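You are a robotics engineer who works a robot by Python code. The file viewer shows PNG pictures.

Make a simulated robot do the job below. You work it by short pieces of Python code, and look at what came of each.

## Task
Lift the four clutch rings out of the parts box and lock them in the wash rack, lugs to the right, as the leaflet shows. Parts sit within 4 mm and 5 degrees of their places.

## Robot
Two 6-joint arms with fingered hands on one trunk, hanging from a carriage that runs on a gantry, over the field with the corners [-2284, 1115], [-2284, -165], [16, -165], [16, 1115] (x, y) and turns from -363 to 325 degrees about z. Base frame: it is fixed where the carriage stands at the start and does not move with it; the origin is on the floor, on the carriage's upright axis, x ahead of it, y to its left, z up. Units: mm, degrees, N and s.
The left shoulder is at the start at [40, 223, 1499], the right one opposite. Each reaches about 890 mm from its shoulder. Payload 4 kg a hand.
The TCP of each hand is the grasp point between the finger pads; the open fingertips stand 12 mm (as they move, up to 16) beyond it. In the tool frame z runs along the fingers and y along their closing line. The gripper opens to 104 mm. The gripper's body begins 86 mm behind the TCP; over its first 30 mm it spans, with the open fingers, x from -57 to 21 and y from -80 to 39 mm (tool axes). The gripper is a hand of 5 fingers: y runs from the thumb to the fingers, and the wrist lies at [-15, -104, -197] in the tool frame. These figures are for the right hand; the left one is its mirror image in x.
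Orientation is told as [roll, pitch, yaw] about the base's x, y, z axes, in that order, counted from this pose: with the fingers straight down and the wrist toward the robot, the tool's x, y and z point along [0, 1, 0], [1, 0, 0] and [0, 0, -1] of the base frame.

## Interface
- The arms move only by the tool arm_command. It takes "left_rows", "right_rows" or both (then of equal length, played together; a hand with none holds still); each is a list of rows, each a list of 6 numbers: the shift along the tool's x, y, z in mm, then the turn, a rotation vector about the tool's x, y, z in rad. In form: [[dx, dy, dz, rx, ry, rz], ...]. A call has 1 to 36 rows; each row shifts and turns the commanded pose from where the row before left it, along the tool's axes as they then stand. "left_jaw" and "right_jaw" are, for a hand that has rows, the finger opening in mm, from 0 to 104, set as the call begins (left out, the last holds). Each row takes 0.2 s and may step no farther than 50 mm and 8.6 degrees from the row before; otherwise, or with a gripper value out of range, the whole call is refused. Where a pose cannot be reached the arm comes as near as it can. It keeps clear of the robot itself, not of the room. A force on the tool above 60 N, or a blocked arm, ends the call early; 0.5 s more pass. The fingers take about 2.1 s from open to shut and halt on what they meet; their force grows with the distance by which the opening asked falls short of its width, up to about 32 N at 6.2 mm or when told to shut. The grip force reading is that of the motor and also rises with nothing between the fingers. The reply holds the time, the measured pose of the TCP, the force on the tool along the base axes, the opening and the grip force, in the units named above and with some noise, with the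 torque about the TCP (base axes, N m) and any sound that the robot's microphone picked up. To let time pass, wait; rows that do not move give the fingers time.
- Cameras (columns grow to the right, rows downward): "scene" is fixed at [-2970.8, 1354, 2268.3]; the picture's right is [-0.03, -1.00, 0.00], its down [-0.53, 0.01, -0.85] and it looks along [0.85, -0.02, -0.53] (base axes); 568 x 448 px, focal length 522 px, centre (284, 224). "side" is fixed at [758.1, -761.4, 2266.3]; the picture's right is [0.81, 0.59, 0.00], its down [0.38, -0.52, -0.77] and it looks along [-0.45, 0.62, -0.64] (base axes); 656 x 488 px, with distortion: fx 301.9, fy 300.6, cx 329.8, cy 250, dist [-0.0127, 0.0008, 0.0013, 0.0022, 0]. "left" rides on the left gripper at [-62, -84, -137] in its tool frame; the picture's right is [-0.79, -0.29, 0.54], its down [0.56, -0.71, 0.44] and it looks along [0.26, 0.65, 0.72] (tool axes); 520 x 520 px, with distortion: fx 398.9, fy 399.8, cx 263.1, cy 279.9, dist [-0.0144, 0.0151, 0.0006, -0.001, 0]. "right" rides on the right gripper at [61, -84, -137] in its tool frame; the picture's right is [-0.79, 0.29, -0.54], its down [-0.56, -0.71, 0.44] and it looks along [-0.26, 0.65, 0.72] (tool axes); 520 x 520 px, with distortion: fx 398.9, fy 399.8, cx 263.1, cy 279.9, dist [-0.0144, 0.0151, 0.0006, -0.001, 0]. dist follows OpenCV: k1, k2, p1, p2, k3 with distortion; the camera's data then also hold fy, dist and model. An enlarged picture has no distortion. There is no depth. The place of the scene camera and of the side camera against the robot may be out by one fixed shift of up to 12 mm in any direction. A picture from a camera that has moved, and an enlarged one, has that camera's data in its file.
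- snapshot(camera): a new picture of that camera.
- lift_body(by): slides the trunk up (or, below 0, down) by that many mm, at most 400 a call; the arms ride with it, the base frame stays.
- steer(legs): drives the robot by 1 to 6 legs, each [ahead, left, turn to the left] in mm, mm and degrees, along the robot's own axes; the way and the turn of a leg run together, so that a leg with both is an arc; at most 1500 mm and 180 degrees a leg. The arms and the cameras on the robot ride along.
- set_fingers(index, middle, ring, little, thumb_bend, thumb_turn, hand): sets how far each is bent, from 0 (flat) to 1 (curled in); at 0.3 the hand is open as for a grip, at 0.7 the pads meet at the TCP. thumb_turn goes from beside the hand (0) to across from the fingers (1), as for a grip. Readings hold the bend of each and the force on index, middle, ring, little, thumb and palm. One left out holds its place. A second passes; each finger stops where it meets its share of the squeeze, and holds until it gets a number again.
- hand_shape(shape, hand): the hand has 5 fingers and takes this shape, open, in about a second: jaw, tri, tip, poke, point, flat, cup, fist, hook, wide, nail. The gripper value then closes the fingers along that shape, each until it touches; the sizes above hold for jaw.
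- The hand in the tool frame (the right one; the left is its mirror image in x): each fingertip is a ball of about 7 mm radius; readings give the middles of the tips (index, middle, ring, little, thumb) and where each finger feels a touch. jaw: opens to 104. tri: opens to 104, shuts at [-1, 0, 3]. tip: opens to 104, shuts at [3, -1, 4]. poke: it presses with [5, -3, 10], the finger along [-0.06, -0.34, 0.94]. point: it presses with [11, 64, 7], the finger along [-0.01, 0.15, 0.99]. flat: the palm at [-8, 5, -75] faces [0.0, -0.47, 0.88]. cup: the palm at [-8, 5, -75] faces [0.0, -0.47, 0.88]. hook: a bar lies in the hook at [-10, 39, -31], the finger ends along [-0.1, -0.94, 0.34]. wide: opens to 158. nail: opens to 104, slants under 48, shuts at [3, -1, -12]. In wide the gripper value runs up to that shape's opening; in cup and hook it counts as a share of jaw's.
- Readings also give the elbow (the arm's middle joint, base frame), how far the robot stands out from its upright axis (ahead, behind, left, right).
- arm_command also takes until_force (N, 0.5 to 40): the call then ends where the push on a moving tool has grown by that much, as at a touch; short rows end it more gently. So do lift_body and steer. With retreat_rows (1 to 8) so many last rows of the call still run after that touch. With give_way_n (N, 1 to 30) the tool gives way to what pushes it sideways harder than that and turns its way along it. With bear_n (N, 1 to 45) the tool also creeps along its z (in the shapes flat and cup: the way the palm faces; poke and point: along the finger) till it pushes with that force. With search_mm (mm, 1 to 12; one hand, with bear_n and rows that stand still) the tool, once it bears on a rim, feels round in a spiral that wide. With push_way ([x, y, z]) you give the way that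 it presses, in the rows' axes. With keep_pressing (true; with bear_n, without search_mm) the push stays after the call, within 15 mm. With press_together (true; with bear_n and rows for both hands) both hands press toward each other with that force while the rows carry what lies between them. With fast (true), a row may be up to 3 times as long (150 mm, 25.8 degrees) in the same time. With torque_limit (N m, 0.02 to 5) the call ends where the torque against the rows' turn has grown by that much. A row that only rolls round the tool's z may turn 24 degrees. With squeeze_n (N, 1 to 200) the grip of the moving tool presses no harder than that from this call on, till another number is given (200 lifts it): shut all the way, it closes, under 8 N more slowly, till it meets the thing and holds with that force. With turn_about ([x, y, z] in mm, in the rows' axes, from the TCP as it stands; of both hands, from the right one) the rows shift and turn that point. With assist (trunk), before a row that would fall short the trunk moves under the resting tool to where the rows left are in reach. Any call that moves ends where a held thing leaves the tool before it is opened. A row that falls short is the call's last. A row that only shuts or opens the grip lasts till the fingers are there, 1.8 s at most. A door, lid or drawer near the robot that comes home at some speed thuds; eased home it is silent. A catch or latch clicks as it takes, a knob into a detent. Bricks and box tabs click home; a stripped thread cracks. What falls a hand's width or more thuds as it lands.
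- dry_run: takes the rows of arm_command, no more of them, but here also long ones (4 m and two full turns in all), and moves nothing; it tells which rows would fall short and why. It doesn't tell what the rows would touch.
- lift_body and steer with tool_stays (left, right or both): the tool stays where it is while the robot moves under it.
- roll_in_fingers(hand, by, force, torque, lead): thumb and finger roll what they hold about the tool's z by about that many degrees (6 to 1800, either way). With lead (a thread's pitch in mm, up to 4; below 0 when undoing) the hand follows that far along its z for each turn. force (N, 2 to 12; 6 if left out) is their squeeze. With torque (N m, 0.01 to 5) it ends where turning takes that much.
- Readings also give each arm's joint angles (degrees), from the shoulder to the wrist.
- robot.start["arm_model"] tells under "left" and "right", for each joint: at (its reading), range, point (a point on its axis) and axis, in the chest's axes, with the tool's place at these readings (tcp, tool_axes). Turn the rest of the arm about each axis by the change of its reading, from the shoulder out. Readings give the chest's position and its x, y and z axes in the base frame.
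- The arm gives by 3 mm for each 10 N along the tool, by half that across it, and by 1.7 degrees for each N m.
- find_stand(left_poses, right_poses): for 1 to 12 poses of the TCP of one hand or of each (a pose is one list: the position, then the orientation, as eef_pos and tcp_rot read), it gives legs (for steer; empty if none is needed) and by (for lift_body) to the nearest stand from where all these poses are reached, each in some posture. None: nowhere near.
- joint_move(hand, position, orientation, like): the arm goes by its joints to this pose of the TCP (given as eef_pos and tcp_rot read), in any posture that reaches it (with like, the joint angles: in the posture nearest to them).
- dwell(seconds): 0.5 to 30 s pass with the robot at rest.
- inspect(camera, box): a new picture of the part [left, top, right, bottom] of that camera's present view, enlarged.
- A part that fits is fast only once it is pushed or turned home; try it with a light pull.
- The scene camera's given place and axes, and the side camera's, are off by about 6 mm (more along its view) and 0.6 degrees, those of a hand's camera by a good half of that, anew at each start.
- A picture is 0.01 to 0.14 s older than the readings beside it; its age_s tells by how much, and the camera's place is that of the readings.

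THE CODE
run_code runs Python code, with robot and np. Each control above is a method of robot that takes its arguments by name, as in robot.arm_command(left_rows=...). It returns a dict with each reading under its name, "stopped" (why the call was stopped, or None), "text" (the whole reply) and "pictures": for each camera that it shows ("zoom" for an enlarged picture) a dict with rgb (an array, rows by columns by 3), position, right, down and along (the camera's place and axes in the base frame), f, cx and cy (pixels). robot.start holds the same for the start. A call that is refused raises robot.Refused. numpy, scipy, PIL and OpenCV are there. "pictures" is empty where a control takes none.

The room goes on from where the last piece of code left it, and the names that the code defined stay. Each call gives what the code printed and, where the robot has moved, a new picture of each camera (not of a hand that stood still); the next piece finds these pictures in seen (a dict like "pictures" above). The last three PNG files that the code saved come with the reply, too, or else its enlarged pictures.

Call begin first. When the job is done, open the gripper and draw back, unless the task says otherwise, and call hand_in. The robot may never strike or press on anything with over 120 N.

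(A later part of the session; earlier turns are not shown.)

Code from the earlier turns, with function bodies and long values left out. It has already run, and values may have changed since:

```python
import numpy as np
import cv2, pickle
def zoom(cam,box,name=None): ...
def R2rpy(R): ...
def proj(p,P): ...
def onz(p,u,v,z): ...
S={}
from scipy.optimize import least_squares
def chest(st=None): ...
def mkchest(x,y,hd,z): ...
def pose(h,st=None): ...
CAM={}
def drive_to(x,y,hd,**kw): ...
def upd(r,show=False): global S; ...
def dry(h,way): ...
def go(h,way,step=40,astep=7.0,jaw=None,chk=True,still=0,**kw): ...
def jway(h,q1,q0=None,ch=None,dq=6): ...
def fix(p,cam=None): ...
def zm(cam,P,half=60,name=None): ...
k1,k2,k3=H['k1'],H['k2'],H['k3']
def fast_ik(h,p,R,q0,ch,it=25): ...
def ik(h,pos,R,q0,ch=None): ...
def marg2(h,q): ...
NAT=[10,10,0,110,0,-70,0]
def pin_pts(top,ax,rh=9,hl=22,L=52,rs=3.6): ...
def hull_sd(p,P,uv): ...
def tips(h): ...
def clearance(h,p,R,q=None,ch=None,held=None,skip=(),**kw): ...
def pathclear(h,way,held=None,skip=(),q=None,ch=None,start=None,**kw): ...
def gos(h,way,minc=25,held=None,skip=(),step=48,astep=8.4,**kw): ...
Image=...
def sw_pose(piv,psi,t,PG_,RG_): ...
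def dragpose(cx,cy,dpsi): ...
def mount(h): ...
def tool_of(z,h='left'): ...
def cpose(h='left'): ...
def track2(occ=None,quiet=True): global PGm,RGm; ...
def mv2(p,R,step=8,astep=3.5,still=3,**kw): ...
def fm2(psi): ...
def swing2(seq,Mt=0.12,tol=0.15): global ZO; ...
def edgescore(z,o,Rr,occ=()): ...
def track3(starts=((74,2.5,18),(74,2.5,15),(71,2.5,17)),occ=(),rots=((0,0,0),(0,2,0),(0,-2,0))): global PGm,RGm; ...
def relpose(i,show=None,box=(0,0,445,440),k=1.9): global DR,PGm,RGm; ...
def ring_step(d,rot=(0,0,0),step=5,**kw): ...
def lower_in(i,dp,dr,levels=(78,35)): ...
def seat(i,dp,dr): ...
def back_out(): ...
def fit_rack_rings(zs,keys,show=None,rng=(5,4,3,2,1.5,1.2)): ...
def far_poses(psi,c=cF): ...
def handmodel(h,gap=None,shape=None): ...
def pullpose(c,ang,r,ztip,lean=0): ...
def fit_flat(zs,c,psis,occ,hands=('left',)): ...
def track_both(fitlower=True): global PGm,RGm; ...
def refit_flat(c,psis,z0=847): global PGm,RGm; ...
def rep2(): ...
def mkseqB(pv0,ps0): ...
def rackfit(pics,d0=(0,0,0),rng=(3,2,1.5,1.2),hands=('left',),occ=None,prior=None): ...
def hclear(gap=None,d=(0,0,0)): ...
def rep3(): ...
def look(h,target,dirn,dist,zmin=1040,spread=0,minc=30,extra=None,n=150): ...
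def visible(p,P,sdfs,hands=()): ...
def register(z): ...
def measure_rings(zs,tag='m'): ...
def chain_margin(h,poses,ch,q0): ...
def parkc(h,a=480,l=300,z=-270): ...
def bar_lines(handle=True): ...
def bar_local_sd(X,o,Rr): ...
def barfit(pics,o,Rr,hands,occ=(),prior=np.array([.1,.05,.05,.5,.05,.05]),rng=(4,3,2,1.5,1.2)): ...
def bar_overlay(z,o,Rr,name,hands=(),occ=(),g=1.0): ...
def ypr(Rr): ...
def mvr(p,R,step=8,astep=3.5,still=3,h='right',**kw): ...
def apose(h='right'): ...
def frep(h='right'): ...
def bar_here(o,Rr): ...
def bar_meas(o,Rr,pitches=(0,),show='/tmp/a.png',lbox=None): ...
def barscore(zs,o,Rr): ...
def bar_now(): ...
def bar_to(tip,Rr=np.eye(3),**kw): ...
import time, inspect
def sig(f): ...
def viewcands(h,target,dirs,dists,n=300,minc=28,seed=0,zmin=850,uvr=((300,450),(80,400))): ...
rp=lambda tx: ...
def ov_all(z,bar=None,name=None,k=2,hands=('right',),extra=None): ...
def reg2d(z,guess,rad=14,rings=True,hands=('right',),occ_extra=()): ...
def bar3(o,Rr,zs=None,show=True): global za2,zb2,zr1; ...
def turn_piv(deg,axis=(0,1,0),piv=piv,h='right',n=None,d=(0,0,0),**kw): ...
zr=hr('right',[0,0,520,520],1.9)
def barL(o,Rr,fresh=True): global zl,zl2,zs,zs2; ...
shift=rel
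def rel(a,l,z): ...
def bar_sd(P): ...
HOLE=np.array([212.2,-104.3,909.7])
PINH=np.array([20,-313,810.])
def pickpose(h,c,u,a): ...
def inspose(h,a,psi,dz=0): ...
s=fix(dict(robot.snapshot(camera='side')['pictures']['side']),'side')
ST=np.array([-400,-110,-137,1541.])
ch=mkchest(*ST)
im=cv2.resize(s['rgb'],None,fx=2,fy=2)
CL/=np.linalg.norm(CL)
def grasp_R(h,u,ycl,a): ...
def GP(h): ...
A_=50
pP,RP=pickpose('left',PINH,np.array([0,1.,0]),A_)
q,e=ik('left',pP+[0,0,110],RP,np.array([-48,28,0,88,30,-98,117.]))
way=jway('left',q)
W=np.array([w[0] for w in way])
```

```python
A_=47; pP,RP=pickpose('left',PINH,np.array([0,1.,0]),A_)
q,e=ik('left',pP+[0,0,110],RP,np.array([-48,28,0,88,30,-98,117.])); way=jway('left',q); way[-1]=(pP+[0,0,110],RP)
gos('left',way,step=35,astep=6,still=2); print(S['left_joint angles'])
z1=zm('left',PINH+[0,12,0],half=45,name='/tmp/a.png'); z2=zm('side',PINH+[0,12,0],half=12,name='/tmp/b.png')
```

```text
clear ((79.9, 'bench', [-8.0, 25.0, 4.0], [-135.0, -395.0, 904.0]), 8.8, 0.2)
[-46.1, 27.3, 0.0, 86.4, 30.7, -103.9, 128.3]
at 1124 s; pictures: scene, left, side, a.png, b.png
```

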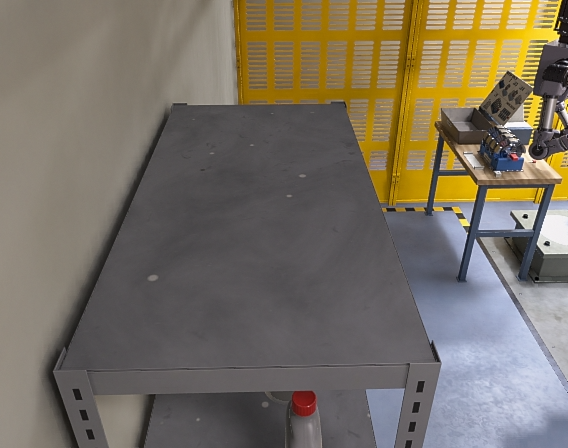

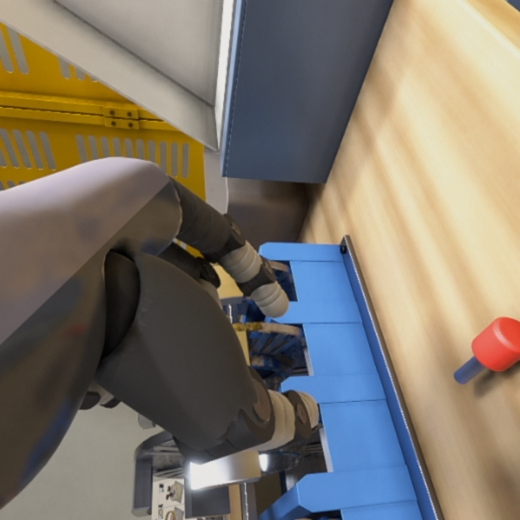

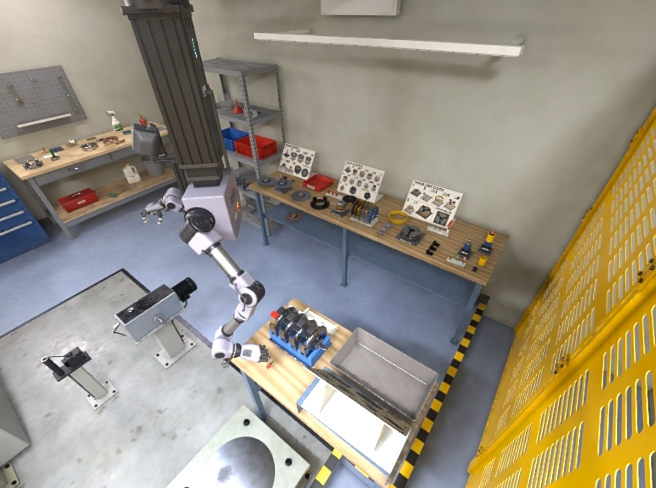

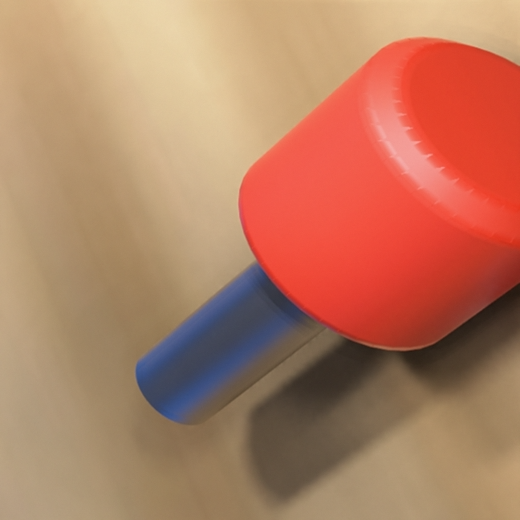

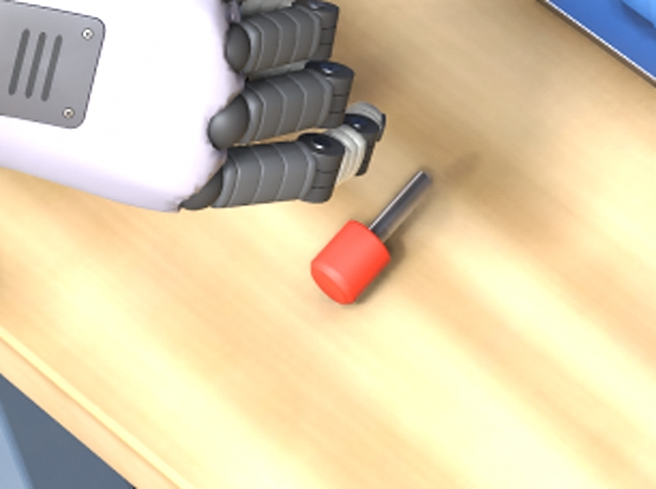

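```python
upd(robot.lift_body(by=-30)); t,Rt=apose('left'); print(t)
z3=zm('left',PINH+[0,10,0],half=55)
mv2(pP+[-25,0,55],RP,step=10); z4=zm('left',PINH+[0,10,0],half=55)
Image.fromarray(np.hstack([z3['rgb'],z4['rgb']])).save('/tmp/a.png')
```

```text
[  17.43 -311.17  895.84]
at 1127 s; pictures: scene, right, left, side, a.png
```

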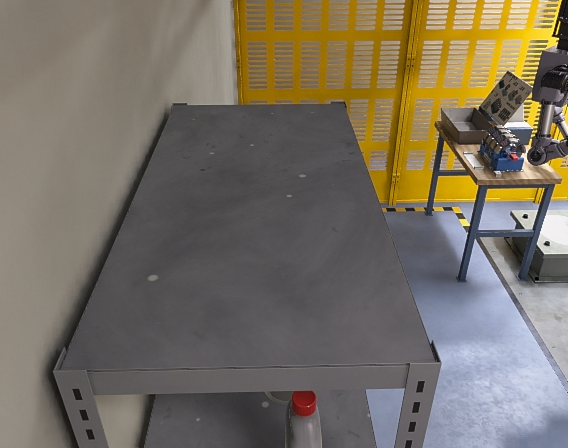

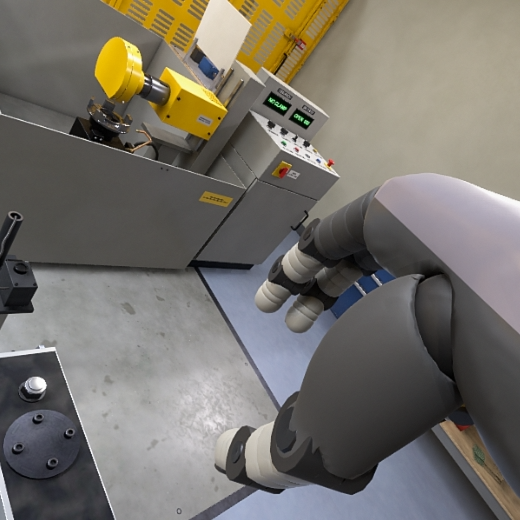

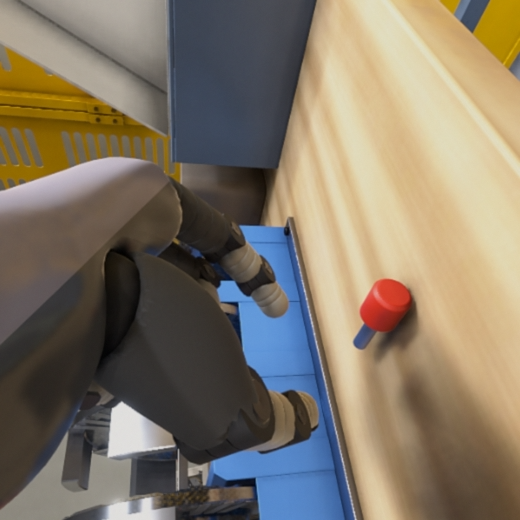

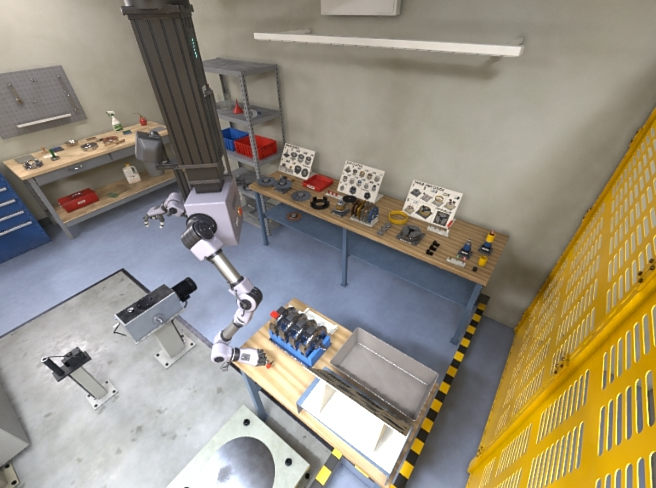

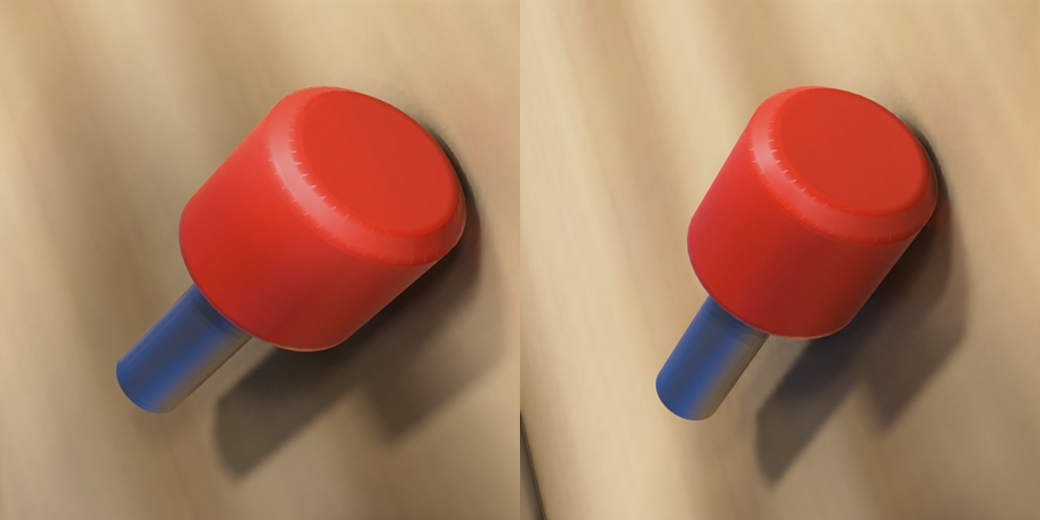

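```python
def redc(z,step=6):
    a=z['rgb'].astype(float); m=((a[...,0]>1.9*a[...,1])&(a[...,0]>1.6*a[...,2])&(a[...,0]>55)).astype(np.uint8)
    m=cv2.morphologyEx(m,cv2.MORPH_CLOSE,np.ones((5,5),np.uint8)); cs,_=cv2.findContours(m,cv2.RETR_EXTERNAL,cv2.CHAIN_APPROX_NONE); c=max(cs,key=cv2.contourArea)[:,0].astype(float)
    Hh,W=m.shape; c=c[(c[:,0]>2)&(c[:,1]>2)&(c[:,0]<W-3)&(c[:,1]<Hh-3)]; return c[::step]
PD=dict(rh=9.7,hl=21.5,L=50,rs=3.9)
def pin_hulls(c,ax,**k):
    d=dict(PD,**k); top=c-ax*d['hl']/2; P=pin_pts(top,ax,d['rh'],d['hl'],d['L'],d['rs']); return np.vstack(P[:3]),np.vstack(P[3:])
def pinfit(oh,os_,c0,ax0,prior=(0.05,0.05,0.05,0.05,0.05),dims=False,fs=0.4):
    ax0=np.array(ax0,float)/np.linalg.norm(ax0); e1=np.cross(ax0,[0.3,0.2,1] if abs(ax0[2])<0.9 else [1,0,0]); e1/=np.linalg.norm(e1); e2=np.cross(ax0,e1)
    def un(x):
        ax=ax0+e1*x[3]/40+e2*x[4]/40; k=dict(rh=PD['rh']+x[5],hl=PD['hl']+x[6],L=PD['L']+x[7],rs=PD['rs']+x[8]) if dims else {}
        return np.array(c0)+x[:3],ax/np.linalg.norm(ax),k
    def rp(x):
        c,ax,k=un(x); H,Sh=pin_hulls(c,ax,**k); r=[]
        for p,uv in oh: r.append((hull_sd(p,H,uv)-0.5)*np.linalg.norm(c-p['position'])/p['f']*np.sqrt(30/max(len(uv),30)))
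        for p,uv in os_: r.append(hull_sd(p,Sh,uv)*np.linalg.norm(c-p['position'])/p['f'])
        return np.r_[np.concatenate(r),np.array(prior)*x[:5],0.2*x[5:]]
    n=9 if dims else 5; s_=least_squares(rp,np.zeros(n),jac=lambda x:np.stack([(rp(x+np.eye(n)[i]*.1)-rp(x-np.eye(n)[i]*.1))/.2 for i in range(n)],1),loss='soft_l1',f_scale=fs)
    c,ax,k=un(s_.x); print('pin',c.round(1),ax.round(3),{a:round(float(b),1) for a,b in k.items()},'rms',np.sqrt(np.mean(s_.fun**2)).round(2)); return c,ax
def pin_ov(z,c,ax,im=None):
    im=z['rgb'].copy() if im is None else im
    for P in pin_hulls(c,ax): cv2.polylines(im,[np.round(cv2.convexHull(proj(z,P).astype(np.float32))*16).astype(np.int32)],True,(0,255,0),1,cv2.LINE_AA,4)
    return im
oh=[(z,redc(z)) for z in (z1,z3,z4)]
os_=[(z1,[(250,268),(200,304),(150,351),(136,378),(152,409),(190,424),(240,395),(310,341)]),(z3,[(188,289),(155,323),(123,358),(117,374),(130,401),(158,413),(200,384),(245,344)]),(z4,[(186,300),(163,333),(140,370),(137,388),(150,411),(177,420),(205,397),(243,342)])]
pc,pax=pinfit(oh,os_,PINH,[0,1,0],dims=True); pc,pax=pinfit(oh,os_,PINH,[0,1,0]); pc2,pax2=pinfit(oh,os_,[20,-313,809.5],[0,1,0],prior=(.05,.05,5,.05,2))
Image.fromarray(np.hstack([pin_ov(z,pc,pax) for z in (z1,z3,z4)])).save('/tmp/a.png')
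```

```text
pin [  18.5 -316.3  812.1] [-0.02  1.    0.  ] {'rh': 9.8, 'hl': 19.2, 'L': 49.0, 'rs': 3.8} rms 0.25
pin [  18.9 -315.4  811.3] [-0.02  1.   -0.01] {} rms 0.35
pin [  19.7 -313.9  810. ] [-0.03  1.    0.01] {} rms 0.38
at 1127 s; pictures: a.png
```

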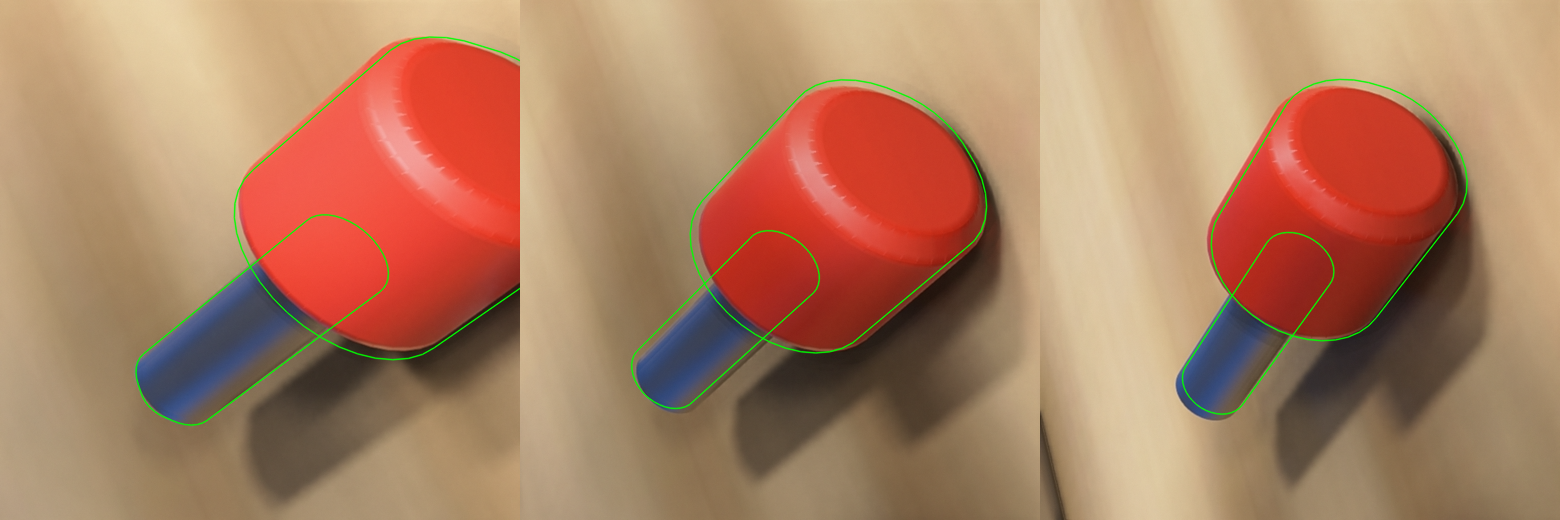

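```python
PD.update(hl=20,rh=9.9,L=50); pc,pax=pinfit(oh,os_,[20,-313,810],[0,1,0],prior=(.05,.05,1,.05,2)); pax[2]=0; pax/=np.linalg.norm(pax)
pc[2]=810.5; pP,RP=pickpose('left',pc,pax,A_); print(pP.round(1),dry('left',[(pP+[0,0,25],RP),(pP,RP)]))
mv2(pP+[0,0,24],RP,step=7); z5=zm('left',pc+[0,5,5],half=75)
print(mv2(pP+[0,0,1],RP,step=2.5,until_force=3)); frep('left'); t,Rt=apose('left'); print((t+Rt@GP('left')).round(1),tips('left')[[0,4]].round(1),S['left_joint angles'])
z6=zm('left',pc+[0,5,5],half=75); z7=zm('side',pc+[0,12,0],half=12,name='/tmp/b.png')
Image.fromarray(np.hstack([pin_ov(z,pc,pax) for z in (z5,z6)])).save('/tmp/a.png')
```

```text
pin [  18.9 -315.5  811.3] [-0.02  1.   -0.  ] {} rms 0.29
[  18.  -315.4  816. ] None
None
F [-0.1, 0.14, -0.02] M [0.02, -0.03, 0.01] ff [0.1 0.  0. ] gap 36.4 tcp [  17.1 -316.1  816.4]
[  18.  -316.2  810.9] [[  43.  -315.5  812. ]
 [  -9.1 -318.3  809.5]] [-29.1, 20.5, 0.0, 56.4, 21.7, -93.2, 118.4]
at 1131 s; pictures: scene, left, side, b.png, a.png
```

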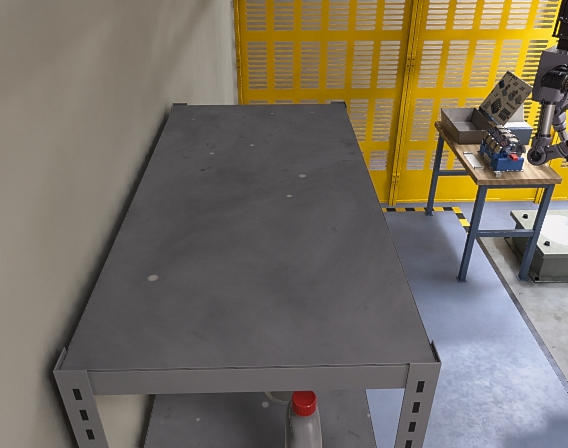

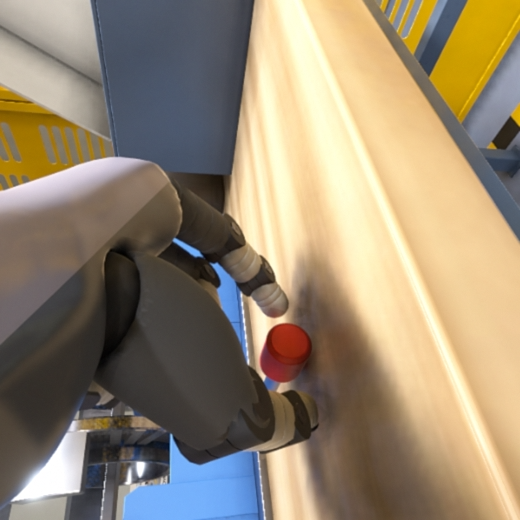

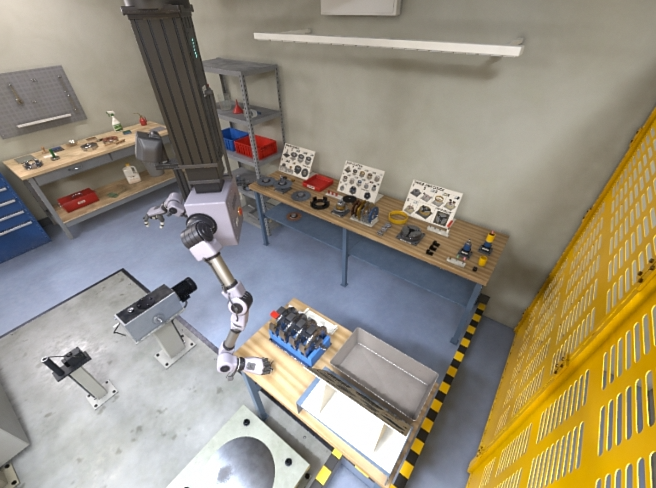

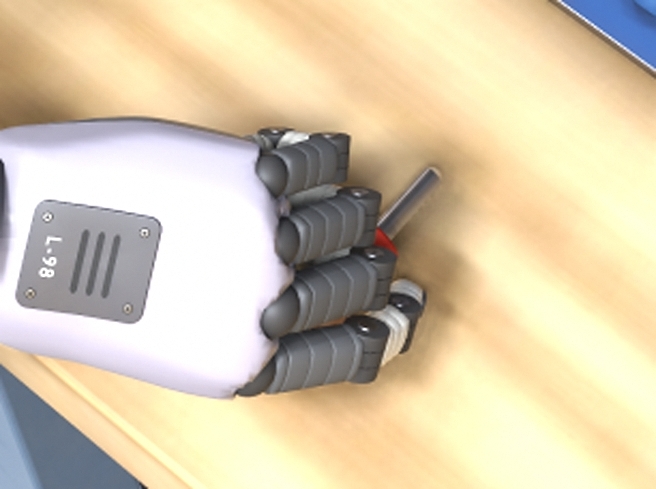

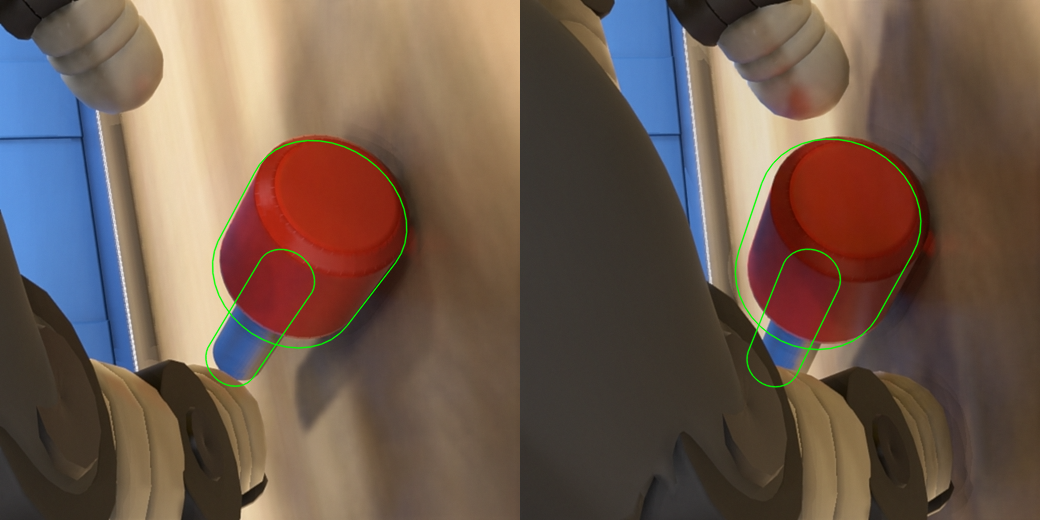

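```python
print(shift([1.2,1.5,-0.8],step=1,h='left',until_force=3)); frep('left')
upd(robot.arm_command(left_rows=[[0.]*6]*12,left_jaw=0,squeeze_n=5)); frep('left'); print(np.array(S['left_fingertips'])[[0,4]],S.get('left_touch'))
z6=zm('left',pc+[0,5,0],half=75)
print(shift([0,0,16],step=3,h='left')); frep('left'); z8=zm('left',pc+[0,5,16],half=75)
z7=zm('side',pc+[0,12,16],half=12,name='/tmp/b.png')
Image.fromarray(np.hstack([z6['rgb'],z8['rgb']])).save('/tmp/a.png')
```

```text
None
F [0.02, 0.05, 0.65] M [-0.03, 0.01, -0.02] ff [0.  0.1 0.7] gap 36.7 tcp [  17.8 -315.9  816.2]
F [0.06, 0.08, 0.17] M [-0.05, 0.0, 0.0] ff [4.6 0.1 4.7] gap 14.9 tcp [  17.7 -315.9  816.1]
[[ -7.3  14.2   4.5]
 [  0.  -14.6   3.5]] [[-6.1, 8.0, 3.8], None, None, None, [-1.9, -9.9, 2.6]]
None
F [-0.01, 0.47, 0.02] M [0.0, -0.01, 0.0] ff [4.7 0.  4.6] gap 14.9 tcp [  19.3 -314.5  831.2]
at 1138 s; pictures: scene, left, side, b.png, a.png
```

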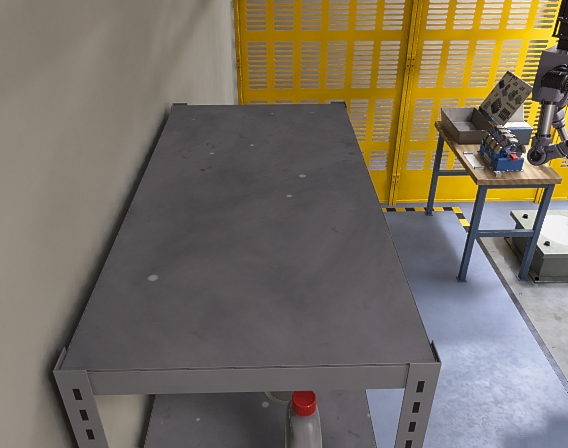

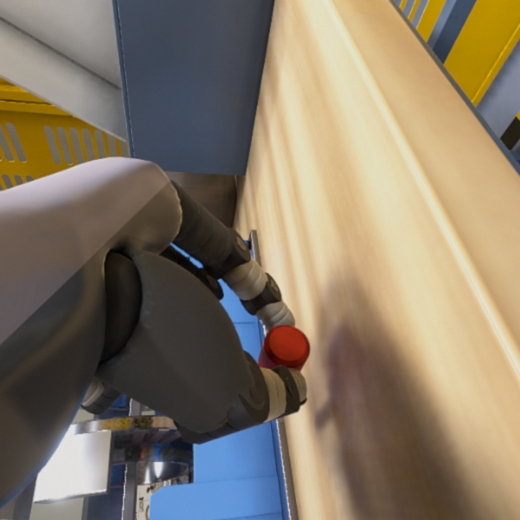

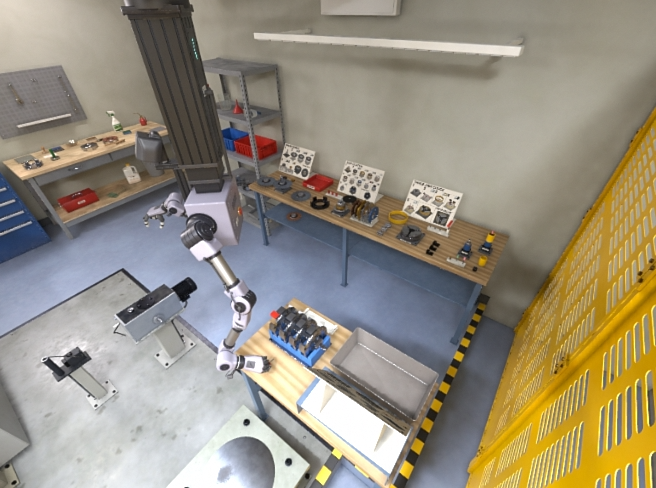

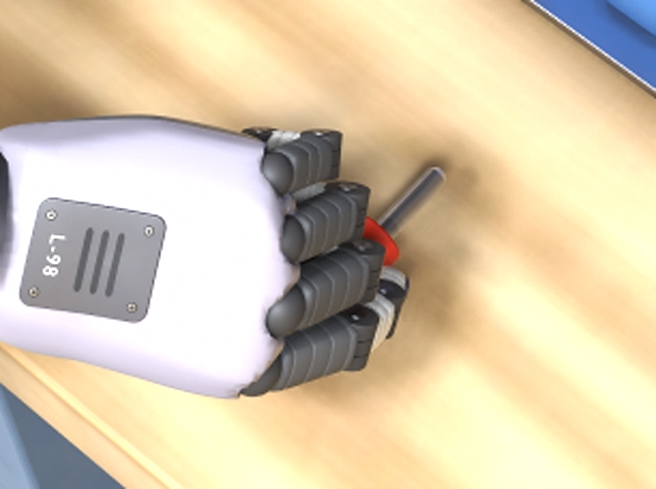

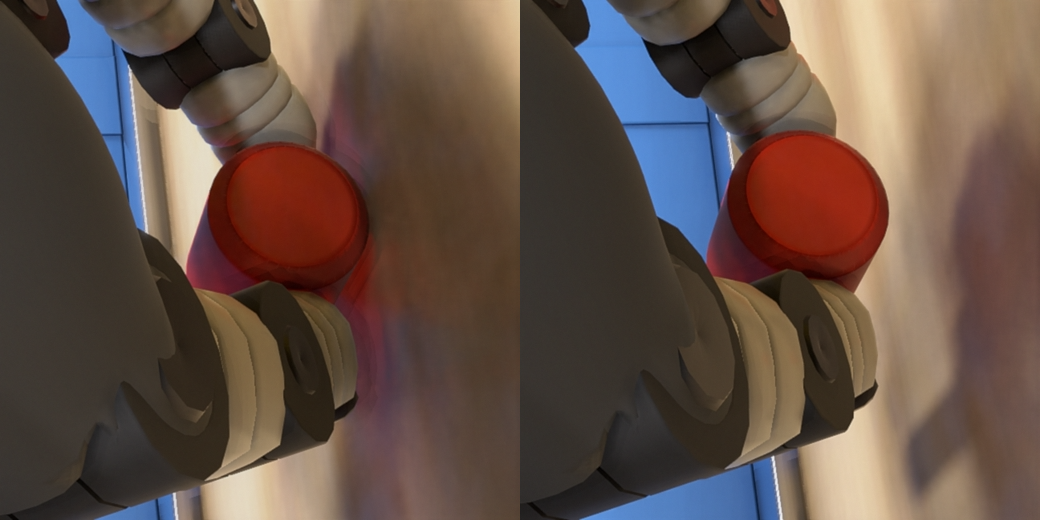

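```python
PBOX=[235,300,335,400]
def pinpic(): return fix(zoom('left',PBOX,None),'left')
def redstat(z):
    c=redc(z,1); m=cv2.moments(c.astype(np.float32)); return np.round([m['m10']/m['m00'],m['m01']/m['m00'],np.sqrt(m['m00']),c[:,0].max(),c[:,1].min()],1)
k0=pinpic(); upd(robot.dwell(seconds=15)); k1=pinpic(); print(redstat(k0),redstat(k1)); frep('left'); print(S.get('left_touch'))
z7=zm('side',pc+[0,12,16],half=12,name='/tmp/b.png')
Image.fromarray(np.hstack([k0['rgb'],k1['rgb']])).save('/tmp/a.png')
```

```text
[260.5 249.4 215.6 390.  129. ] [260.9 248.7 216.4 391.  128. ]
F [-0.03, -0.01, -0.19] M [0.01, 0.01, -0.01] ff [4.8 0.  4.9] gap 16.3 tcp [  19.1 -314.5  831.1]
[[-5.8, 8.8, 4.0], None, None, None, [-0.9, -9.9, 2.7]]
at 1153 s; pictures: scene, side, b.png, a.png
```

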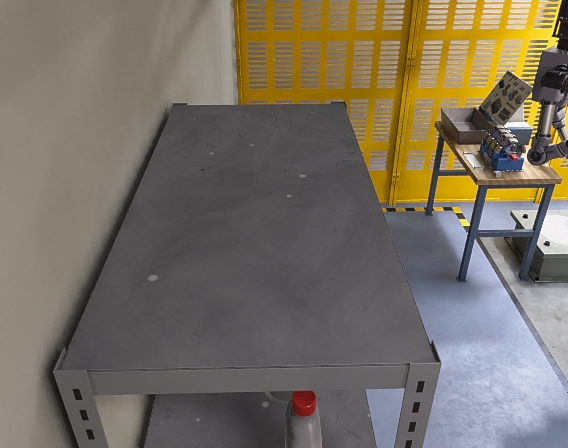

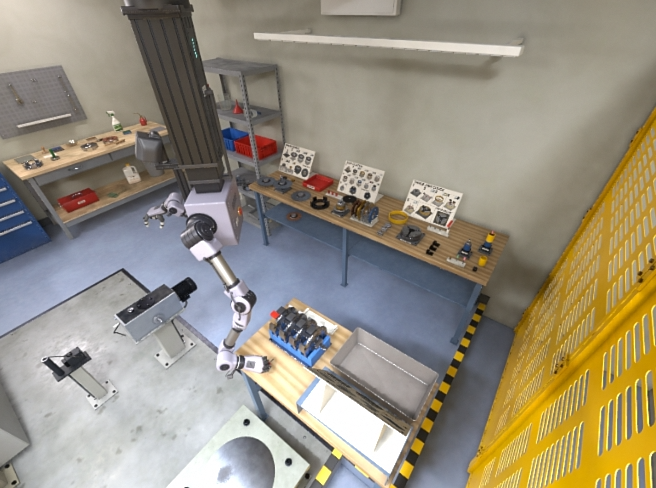

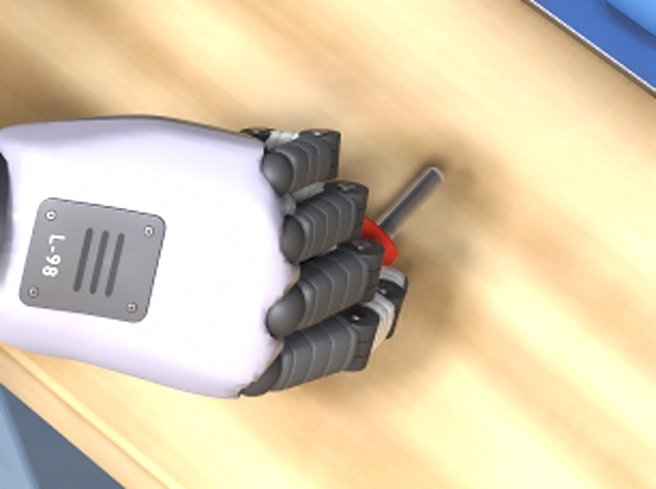

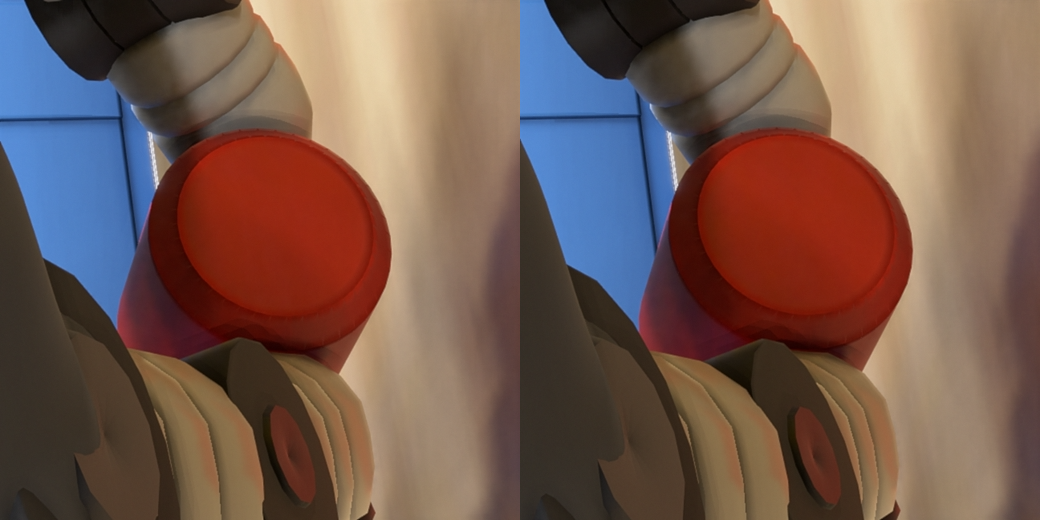

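```python
t,Rt=apose('left'); PCt=np.array([-3.5,-0.6,3.4]); PAt=RP.T@pax; print(PAt.round(3))
pI,RI=inspose('left',A_,-90); print(pI.round(1),R2rpy(RI))
# side camera visibility of the shank end / hole
sp=np.array([758.1,-761.4,2266.3])
for psi in (-105,-90,-75):
  for dz in (32,40):
    p,R=inspose('left',A_,psi,dz); c=handmodel('left',gap=17,shape='tip'); C=c[:,:3]@R.T+p; d=sp-HOLE; d/=np.linalg.norm(d); w=C-HOLE
    print(psi,dz,(np.linalg.norm(w-np.outer(w@d,d),axis=1)-c[:,3]).min().round(1),end=' | ')
print()
VR=viewcands('right',HOLE+[0,0,10],[(-.3,1,.25),(-.15,1,.3),(0,1,.3),(-.3,1,.45),(-.2,1,.15)],(280,520),n=160,zmin=880); print(len(VR))
rng=np.random.default_rng(1); t0=time.time(); RES=[]
for i in range(2500):
    if time.time()-t0>70: break
    s_=rng.uniform([-250,150,-110,1300],[16,750,-20,1600]); ch=mkchest(*s_)
    m,qs=chain_margin('left',[(pI+[0,0,70],RI),(pI,RI)],ch,[3,40,0,80,70,-60,-10])
    if m<12: continue
    sh=ch[0]+ch[1]@[40,-223,0]; best=(-99,None,None)
    for j in rng.choice(len(VR),25,replace=False):
        p,R=VR[j]; w=p+R@[-15,-104,-197]; wl=ch[1].T@(w-ch[0])
        if wl[1]>-120 or not 250<np.linalg.norm(w-sh)<720: continue
        q,e=fast_ik('right',p,R,np.array(NAT,float),ch)
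        if e<1 and marg2('right',q)>best[0]: best=(marg2('right',q),j,q)
    if best[0]>3: RES.append((min(m,best[0]),m,s_,qs[-1],best))
print(i,len(RES))
for a in sorted(RES,key=lambda a:-a[0])[:10]:
    p,R=VR[a[4][1]]; print(round(a[0]),round(a[1]),a[2].round(),a[3].round(),p.round(),(p+R@CAM['right']['p']).round(),a[4][2].round())
```

```text
[0.67 0.12 0.73]
[ 217.7 -103.4  920.4] [-42.54   7.08 -80.85]
-105 32 -5.2 | -105 40 -1.2 | -90 32 -5.4 | -90 40 -1.2 | -75 32 -1.4 | -75 40 2.8 | 
148
2499 0
at 1153 s; pictures: none, as the robot has not moved
```

```python
VR1=viewcands('right',HOLE+[0,0,10],[(-.3,-1,.25),(-.25,-1,.4),(-.3,-1,.15)],(230,420),n=160,zmin=860)
VR2=viewcands('right',HOLE+[0,0,10],[(.15,-1,.25),(.1,-1,.4),(.1,-1,.7),(-.1,-1,.9)],(230,450),n=260,zmin=860,seed=3); print(len(VR1),len(VR2))
def bestview(V,ch,k=25):
    sh=ch[0]+ch[1]@[40,-223,0]; best=(-99,None,None)
    for j in rng.choice(len(V),min(k,len(V)),replace=False):
        p,R=V[j]; w=p+R@[-15,-104,-197]; wl=ch[1].T@(w-ch[0])
        if wl[1]>-120 or not 250<np.linalg.norm(w-sh)<720: continue
        q,e=fast_ik('right',p,R,np.array(NAT,float),ch)
        if e<1 and marg2('right',q)>best[0]: best=(marg2('right',q),j,q)
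    return best
t0=time.time(); RES=[]; nl=0
for i in range(1500):
    if time.time()-t0>80: break
    s_=rng.uniform([-350,-165,-70,1380],[16,150,20,1600]); ch=mkchest(*s_)
    m,qs=chain_margin('left',[(pI+[0,0,70],RI),(pI,RI)],ch,[3,40,0,80,70,-60,-60])
    if m<10: continue
    nl+=1; b1_=bestview(VR1,ch)
    if b1_[0]<3: continue
    b2_=bestview(VR2,ch); RES.append((min(m,b1_[0],b2_[0]),m,s_,qs[-1],b1_,b2_))
print(i,nl,len(RES))
for a in sorted(RES,key=lambda a:-a[0])[:8]:
    print(round(a[0]),round(a[1]),a[2].round(),a[3].round())
    for V,b in ((VR1,a[4]),(VR2,a[5])):
        if b[1] is not None: p,R=V[b[1]]; print('     ',round(b[0]),p.round(),(p+R@CAM['right']['p']).round(),b[2].round())
```

```text
113 123
1499 481 198
14 14 [-103.  -64.  -29. 1515.] [ -2.   2.   0.  87.  51. -92. -35.]
      23 [ 138. -311. 1006.] [ 120. -472. 1067.] [ -7.  11.   0.  90.  79. -88.  68.]
      14 [ 191. -354. 1060.] [ 179. -432. 1215.] [   6.    2.    0.  102.   48. -101.   30.]
14 14 [ -85.  -99.  -26. 1590.] [  2.   2.   0.  68.  50. -85. -50.]
      23 [ 111. -310. 1015.] [  98. -483. 1014.] [ -9.  11.   0.  73.  87. -92.  87.]
      15 [ 196. -329.  995.] [ 249. -476. 1069.] [ 20.   3.   0.  43.  57. -96.  44.]
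12 12 [-213.  -50.  -23. 1526.] [ 27.   0.   0.  45.  47. -89. -49.]
      23 [ 111. -310. 1015.] [  98. -483. 1014.] [  5.  12.   0.  73.  88. -92. 100.]
      17 [ 208. -320. 1090.] [ 179. -435. 1217.] [ 26.   5.   0.  69.  68. -95.   4.]
12 14 [ -23.  -97.  -30. 1492.] [-18.   2.   0. 106.  50. -94. -33.]
      24 [ 149. -326.  915.] [ 104. -464. 1010.] [ -6.  12.   0.  72.  88. -85.  -2.]
      12 [ 191. -354. 1060.] [ 179. -432. 1215.] [  -8.    6.    0.  121.   52. -103.   36.]
12 15 [ -72.  -73.  -32. 1598.] [ -2.   3.   0.  71.  53. -80. -47.]
      21 [ 116. -321. 1014.] [ 117. -484. 1072.] [ -4.   9.   0.  76.  69. -93.  71.]
      12 [ 191. -354. 1060.] [ 179. -432. 1215.] [  3.   0.   0.  90.  44. -93.  18.]
12 12 [-254.  -67.  -21. 1500.] [ 37.   1.   0.  33.  47. -89. -53.]
      20 [ 144. -330.  965.] [ 121. -469. 1066.] [ 23.   8.   0.  48.  78. -82.  14.]
      14 [ 191. -354. 1060.] [ 179. -432. 1215.] [ 22.   2.   0.  83.  45. -94.  33.]
11 11 [-113. -114.  -25. 1504.] [ -2.   6.   0.  89.  54. -97. -37.]
      22 [ 199. -344. 1038.] [  99. -483. 1014.] [  -3.   10.    0.   98.   92.  -93. -147.]
      12 [ 208. -320. 1090.] [ 179. -435. 1217.] [   6.    0.    0.  102.   66. -101.   15.]
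11 13 [-149.  -57.  -26. 1584.] [ 16.   1.   0.  50.  49. -82. -52.]
      21 [ 111. -310. 1015.] [  98. -483. 1014.] [  4.  11.   0.  60.  85. -94.  87.]
      11 [ 182. -336. 1056.] [ 247. -454. 1165.] [  32.    1.    0.   41.   49. -104.   26.]
at 1153 s; pictures: none, as the robot has not moved
```

```python
t,Rt=apose('left'); go('left',[(t+[0,0,70],Rt)],step=12); upd(robot.lift_body(by=90)); print(S['chest position'],S['left_joint angles'])
q1=np.array([5,10,0,120,45,-88,-35.]); way=jway('left',q1,dq=4); W=np.array([w[0] for w in way]); print(W[::6].round(),W[-1].round(),(way[-1][1]@PAt).round(2))
gos('left',way,step=25,astep=5,still=2); k2=pinpic(); print(redstat(k1),redstat(k2)); frep('left'); print(S['left_joint angles'],S['left_elbow'],S['right_elbow'])
Image.fromarray(np.hstack([k1['rgb'],k2['rgb']])).save('/tmp/a.png')
```

```text
[-396.5, -107.2, 1599.8] [-46.9, 29.0, 0.0, 87.8, 33.8, -104.3, 129.4]
[[  -1. -320.  985.]
 [-113. -352.  969.]
 [-219. -386.  975.]
 [-314. -422.  999.]
 [-400. -459. 1036.]
 [-478. -497. 1085.]
 [-551. -535. 1148.]] [-607. -564. 1213.] [-0.35 -0.61 -0.71]
clear ((132.0, 'R2', [-1.0, -16.0, 3.0], [9.0, -318.0, 988.0]), 10.9, 0.1)
Traceback (most recent call last):
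  File "code273", line 3, in <module>
    gos('left',way,step=25,astep=5,still=2); k2=pinpic(); print(redstat(k1),redstat(k2)); frep('left'); print(S['left_joint angles'],S['left_elbow'],S['right_elbow'])
    ~~~^^^^^^^^^^^^^^^^^^^^^^^^^^^^^^^^^^^^
  File "code83", line 55, in gos
    return go(h,way,step=step,astep=astep,**kw)
  File "code26", line 10, in go
    t=dry(h,way)
  File "code26", line 5, in dry
    t=robot.dry_run(**{h+'_rows':rows})['text']
      ~~~~~~~~~~~~~^^^^^^^^^^^^^^^^^^^^
Refused: the rows must be a list of 1 to 36 entries
at 1156 s; pictures: scene, right, left, side
```

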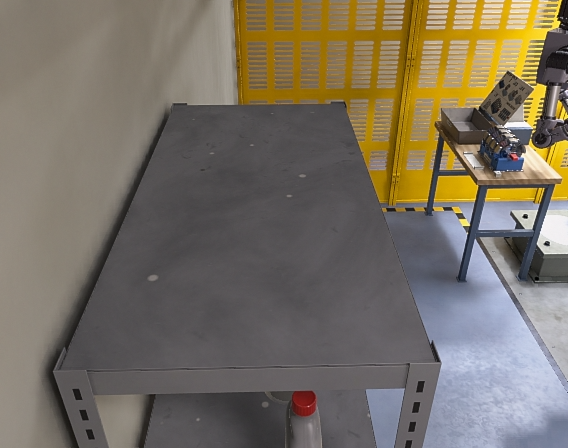

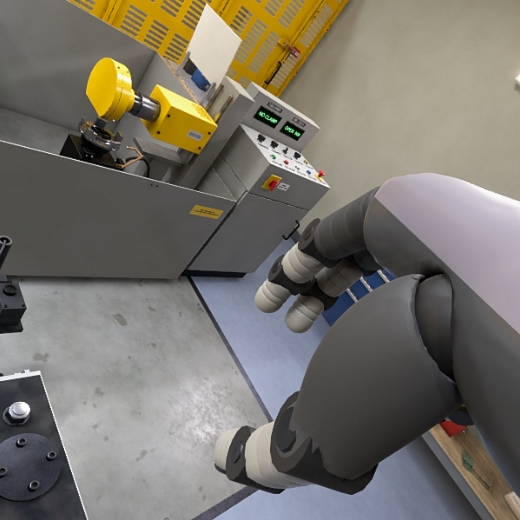

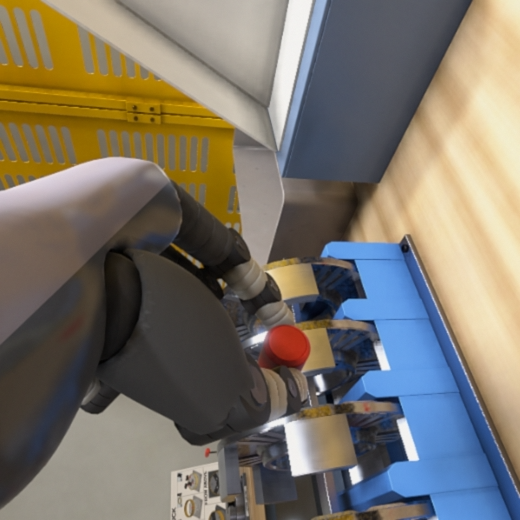

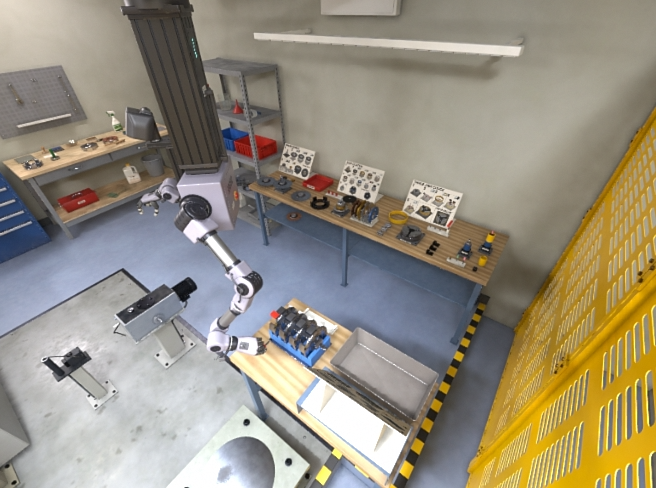

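```python
way=jway('left',q1,dq=5); print(len(way)); gos('left',way,step=25,astep=5,still=2); k2=pinpic(); print(redstat(k1),redstat(k2)); frep('left'); print(S['left_joint angles'],S['left_elbow'],S['right_elbow'])
Image.fromarray(np.hstack([k1['rgb'],k2['rgb']])).save('/tmp/a.png')
```

```text
33
clear ((132.5, 'R2', [-8.0, 15.0, 4.0], [6.0, -319.0, 987.0]), 10.9, 0.2)
[260.9 248.7 216.4 391.  128. ] [259.  250.8 212.1 392.  133. ]
F [-0.04, 0.08, 0.49] M [0.02, -0.02, 0.01] ff [4.7 0.  4.7] gap 15.0 tcp [-607.4 -564.1 1211.3]
[5.1, 10.0, 0.0, 119.5, 45.4, -88.0, -35.2] [-275.1, -379.6, 1266.6] [-658.0, 51.0, 1264.6]
at 1170 s; pictures: scene, left, side, a.png
```

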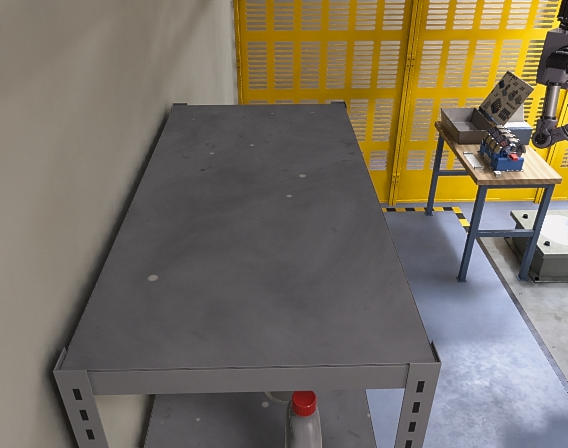

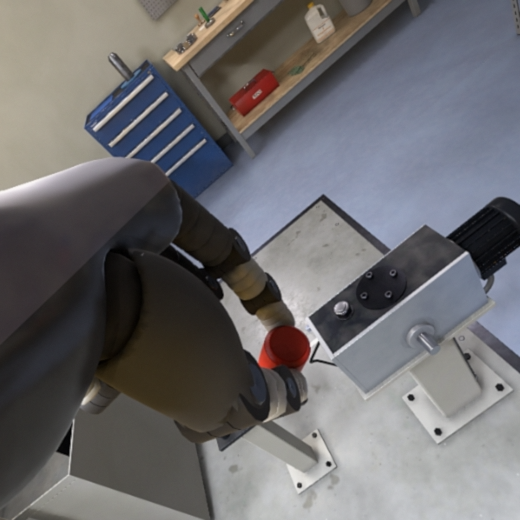

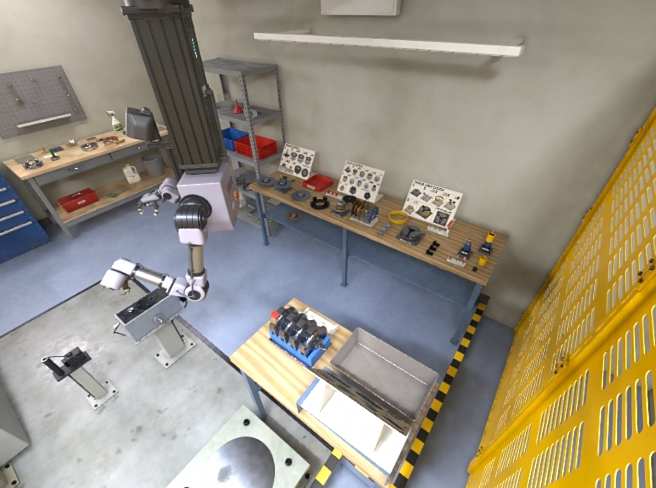

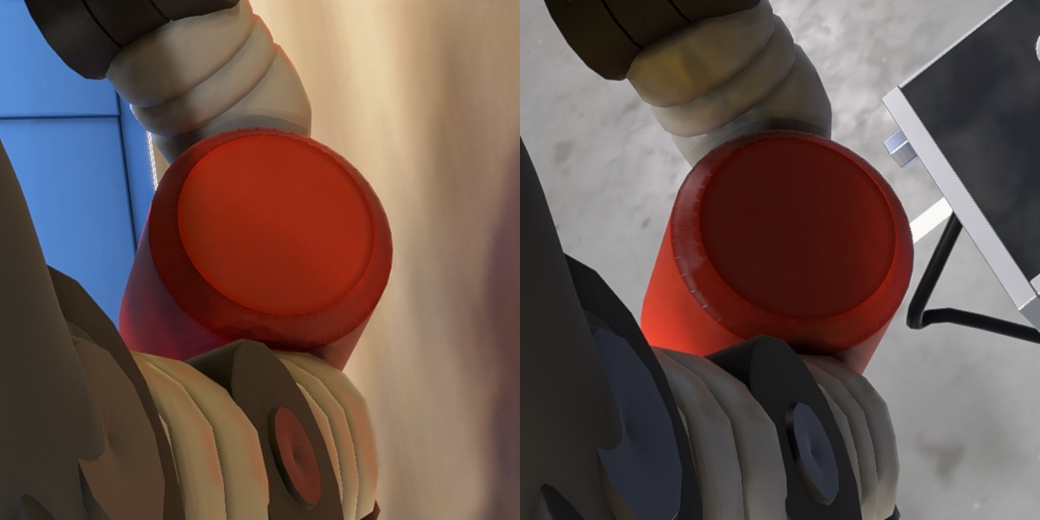

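```python
c0,C0=chest(); relp={h:(C0.T@(pose(h)[0]-c0),C0.T@pose(h)[1],np.array(S[h+'_joint angles'])) for h in ('left','right')}
path=[(-396,-107,a) for a in np.linspace(-137,-28,12)]+[(x,-96,-28) for x in np.linspace(-396,-95,7)]
for h in ('left','right'):
    print(h,min((clearance(h,ch[0]+ch[1]@relp[h][0],ch[1]@relp[h][1],relp[h][2],ch)[:2] for ch in [mkchest(*s_,1600) for s_ in path])))
drive_to(c0[0],c0[1],-28); drive_to(-95,-85,-28)
k3=pinpic(); print(redstat(k3)); frep('left')
```

```text
left (164.9, 'leaflet')
right (260.3, 'leaflet')
base [-398.8, -109.8, -29.0] [-396.5, -107.2, 1599.9]
base [-98.8, -86.3, -28.1] [-95.0, -87.7, 1600.4]
[257.  247.7 215.5 387.  130. ]
F [0.0, 0.2, -1.8] M [0.01, 0.0, -0.01] ff [4.9 0.  4.9] gap 15.0 tcp [ 405.6 -139.7 1211.2]
at 1177 s; pictures: scene, right, left, side, 2180_zoom.png
```

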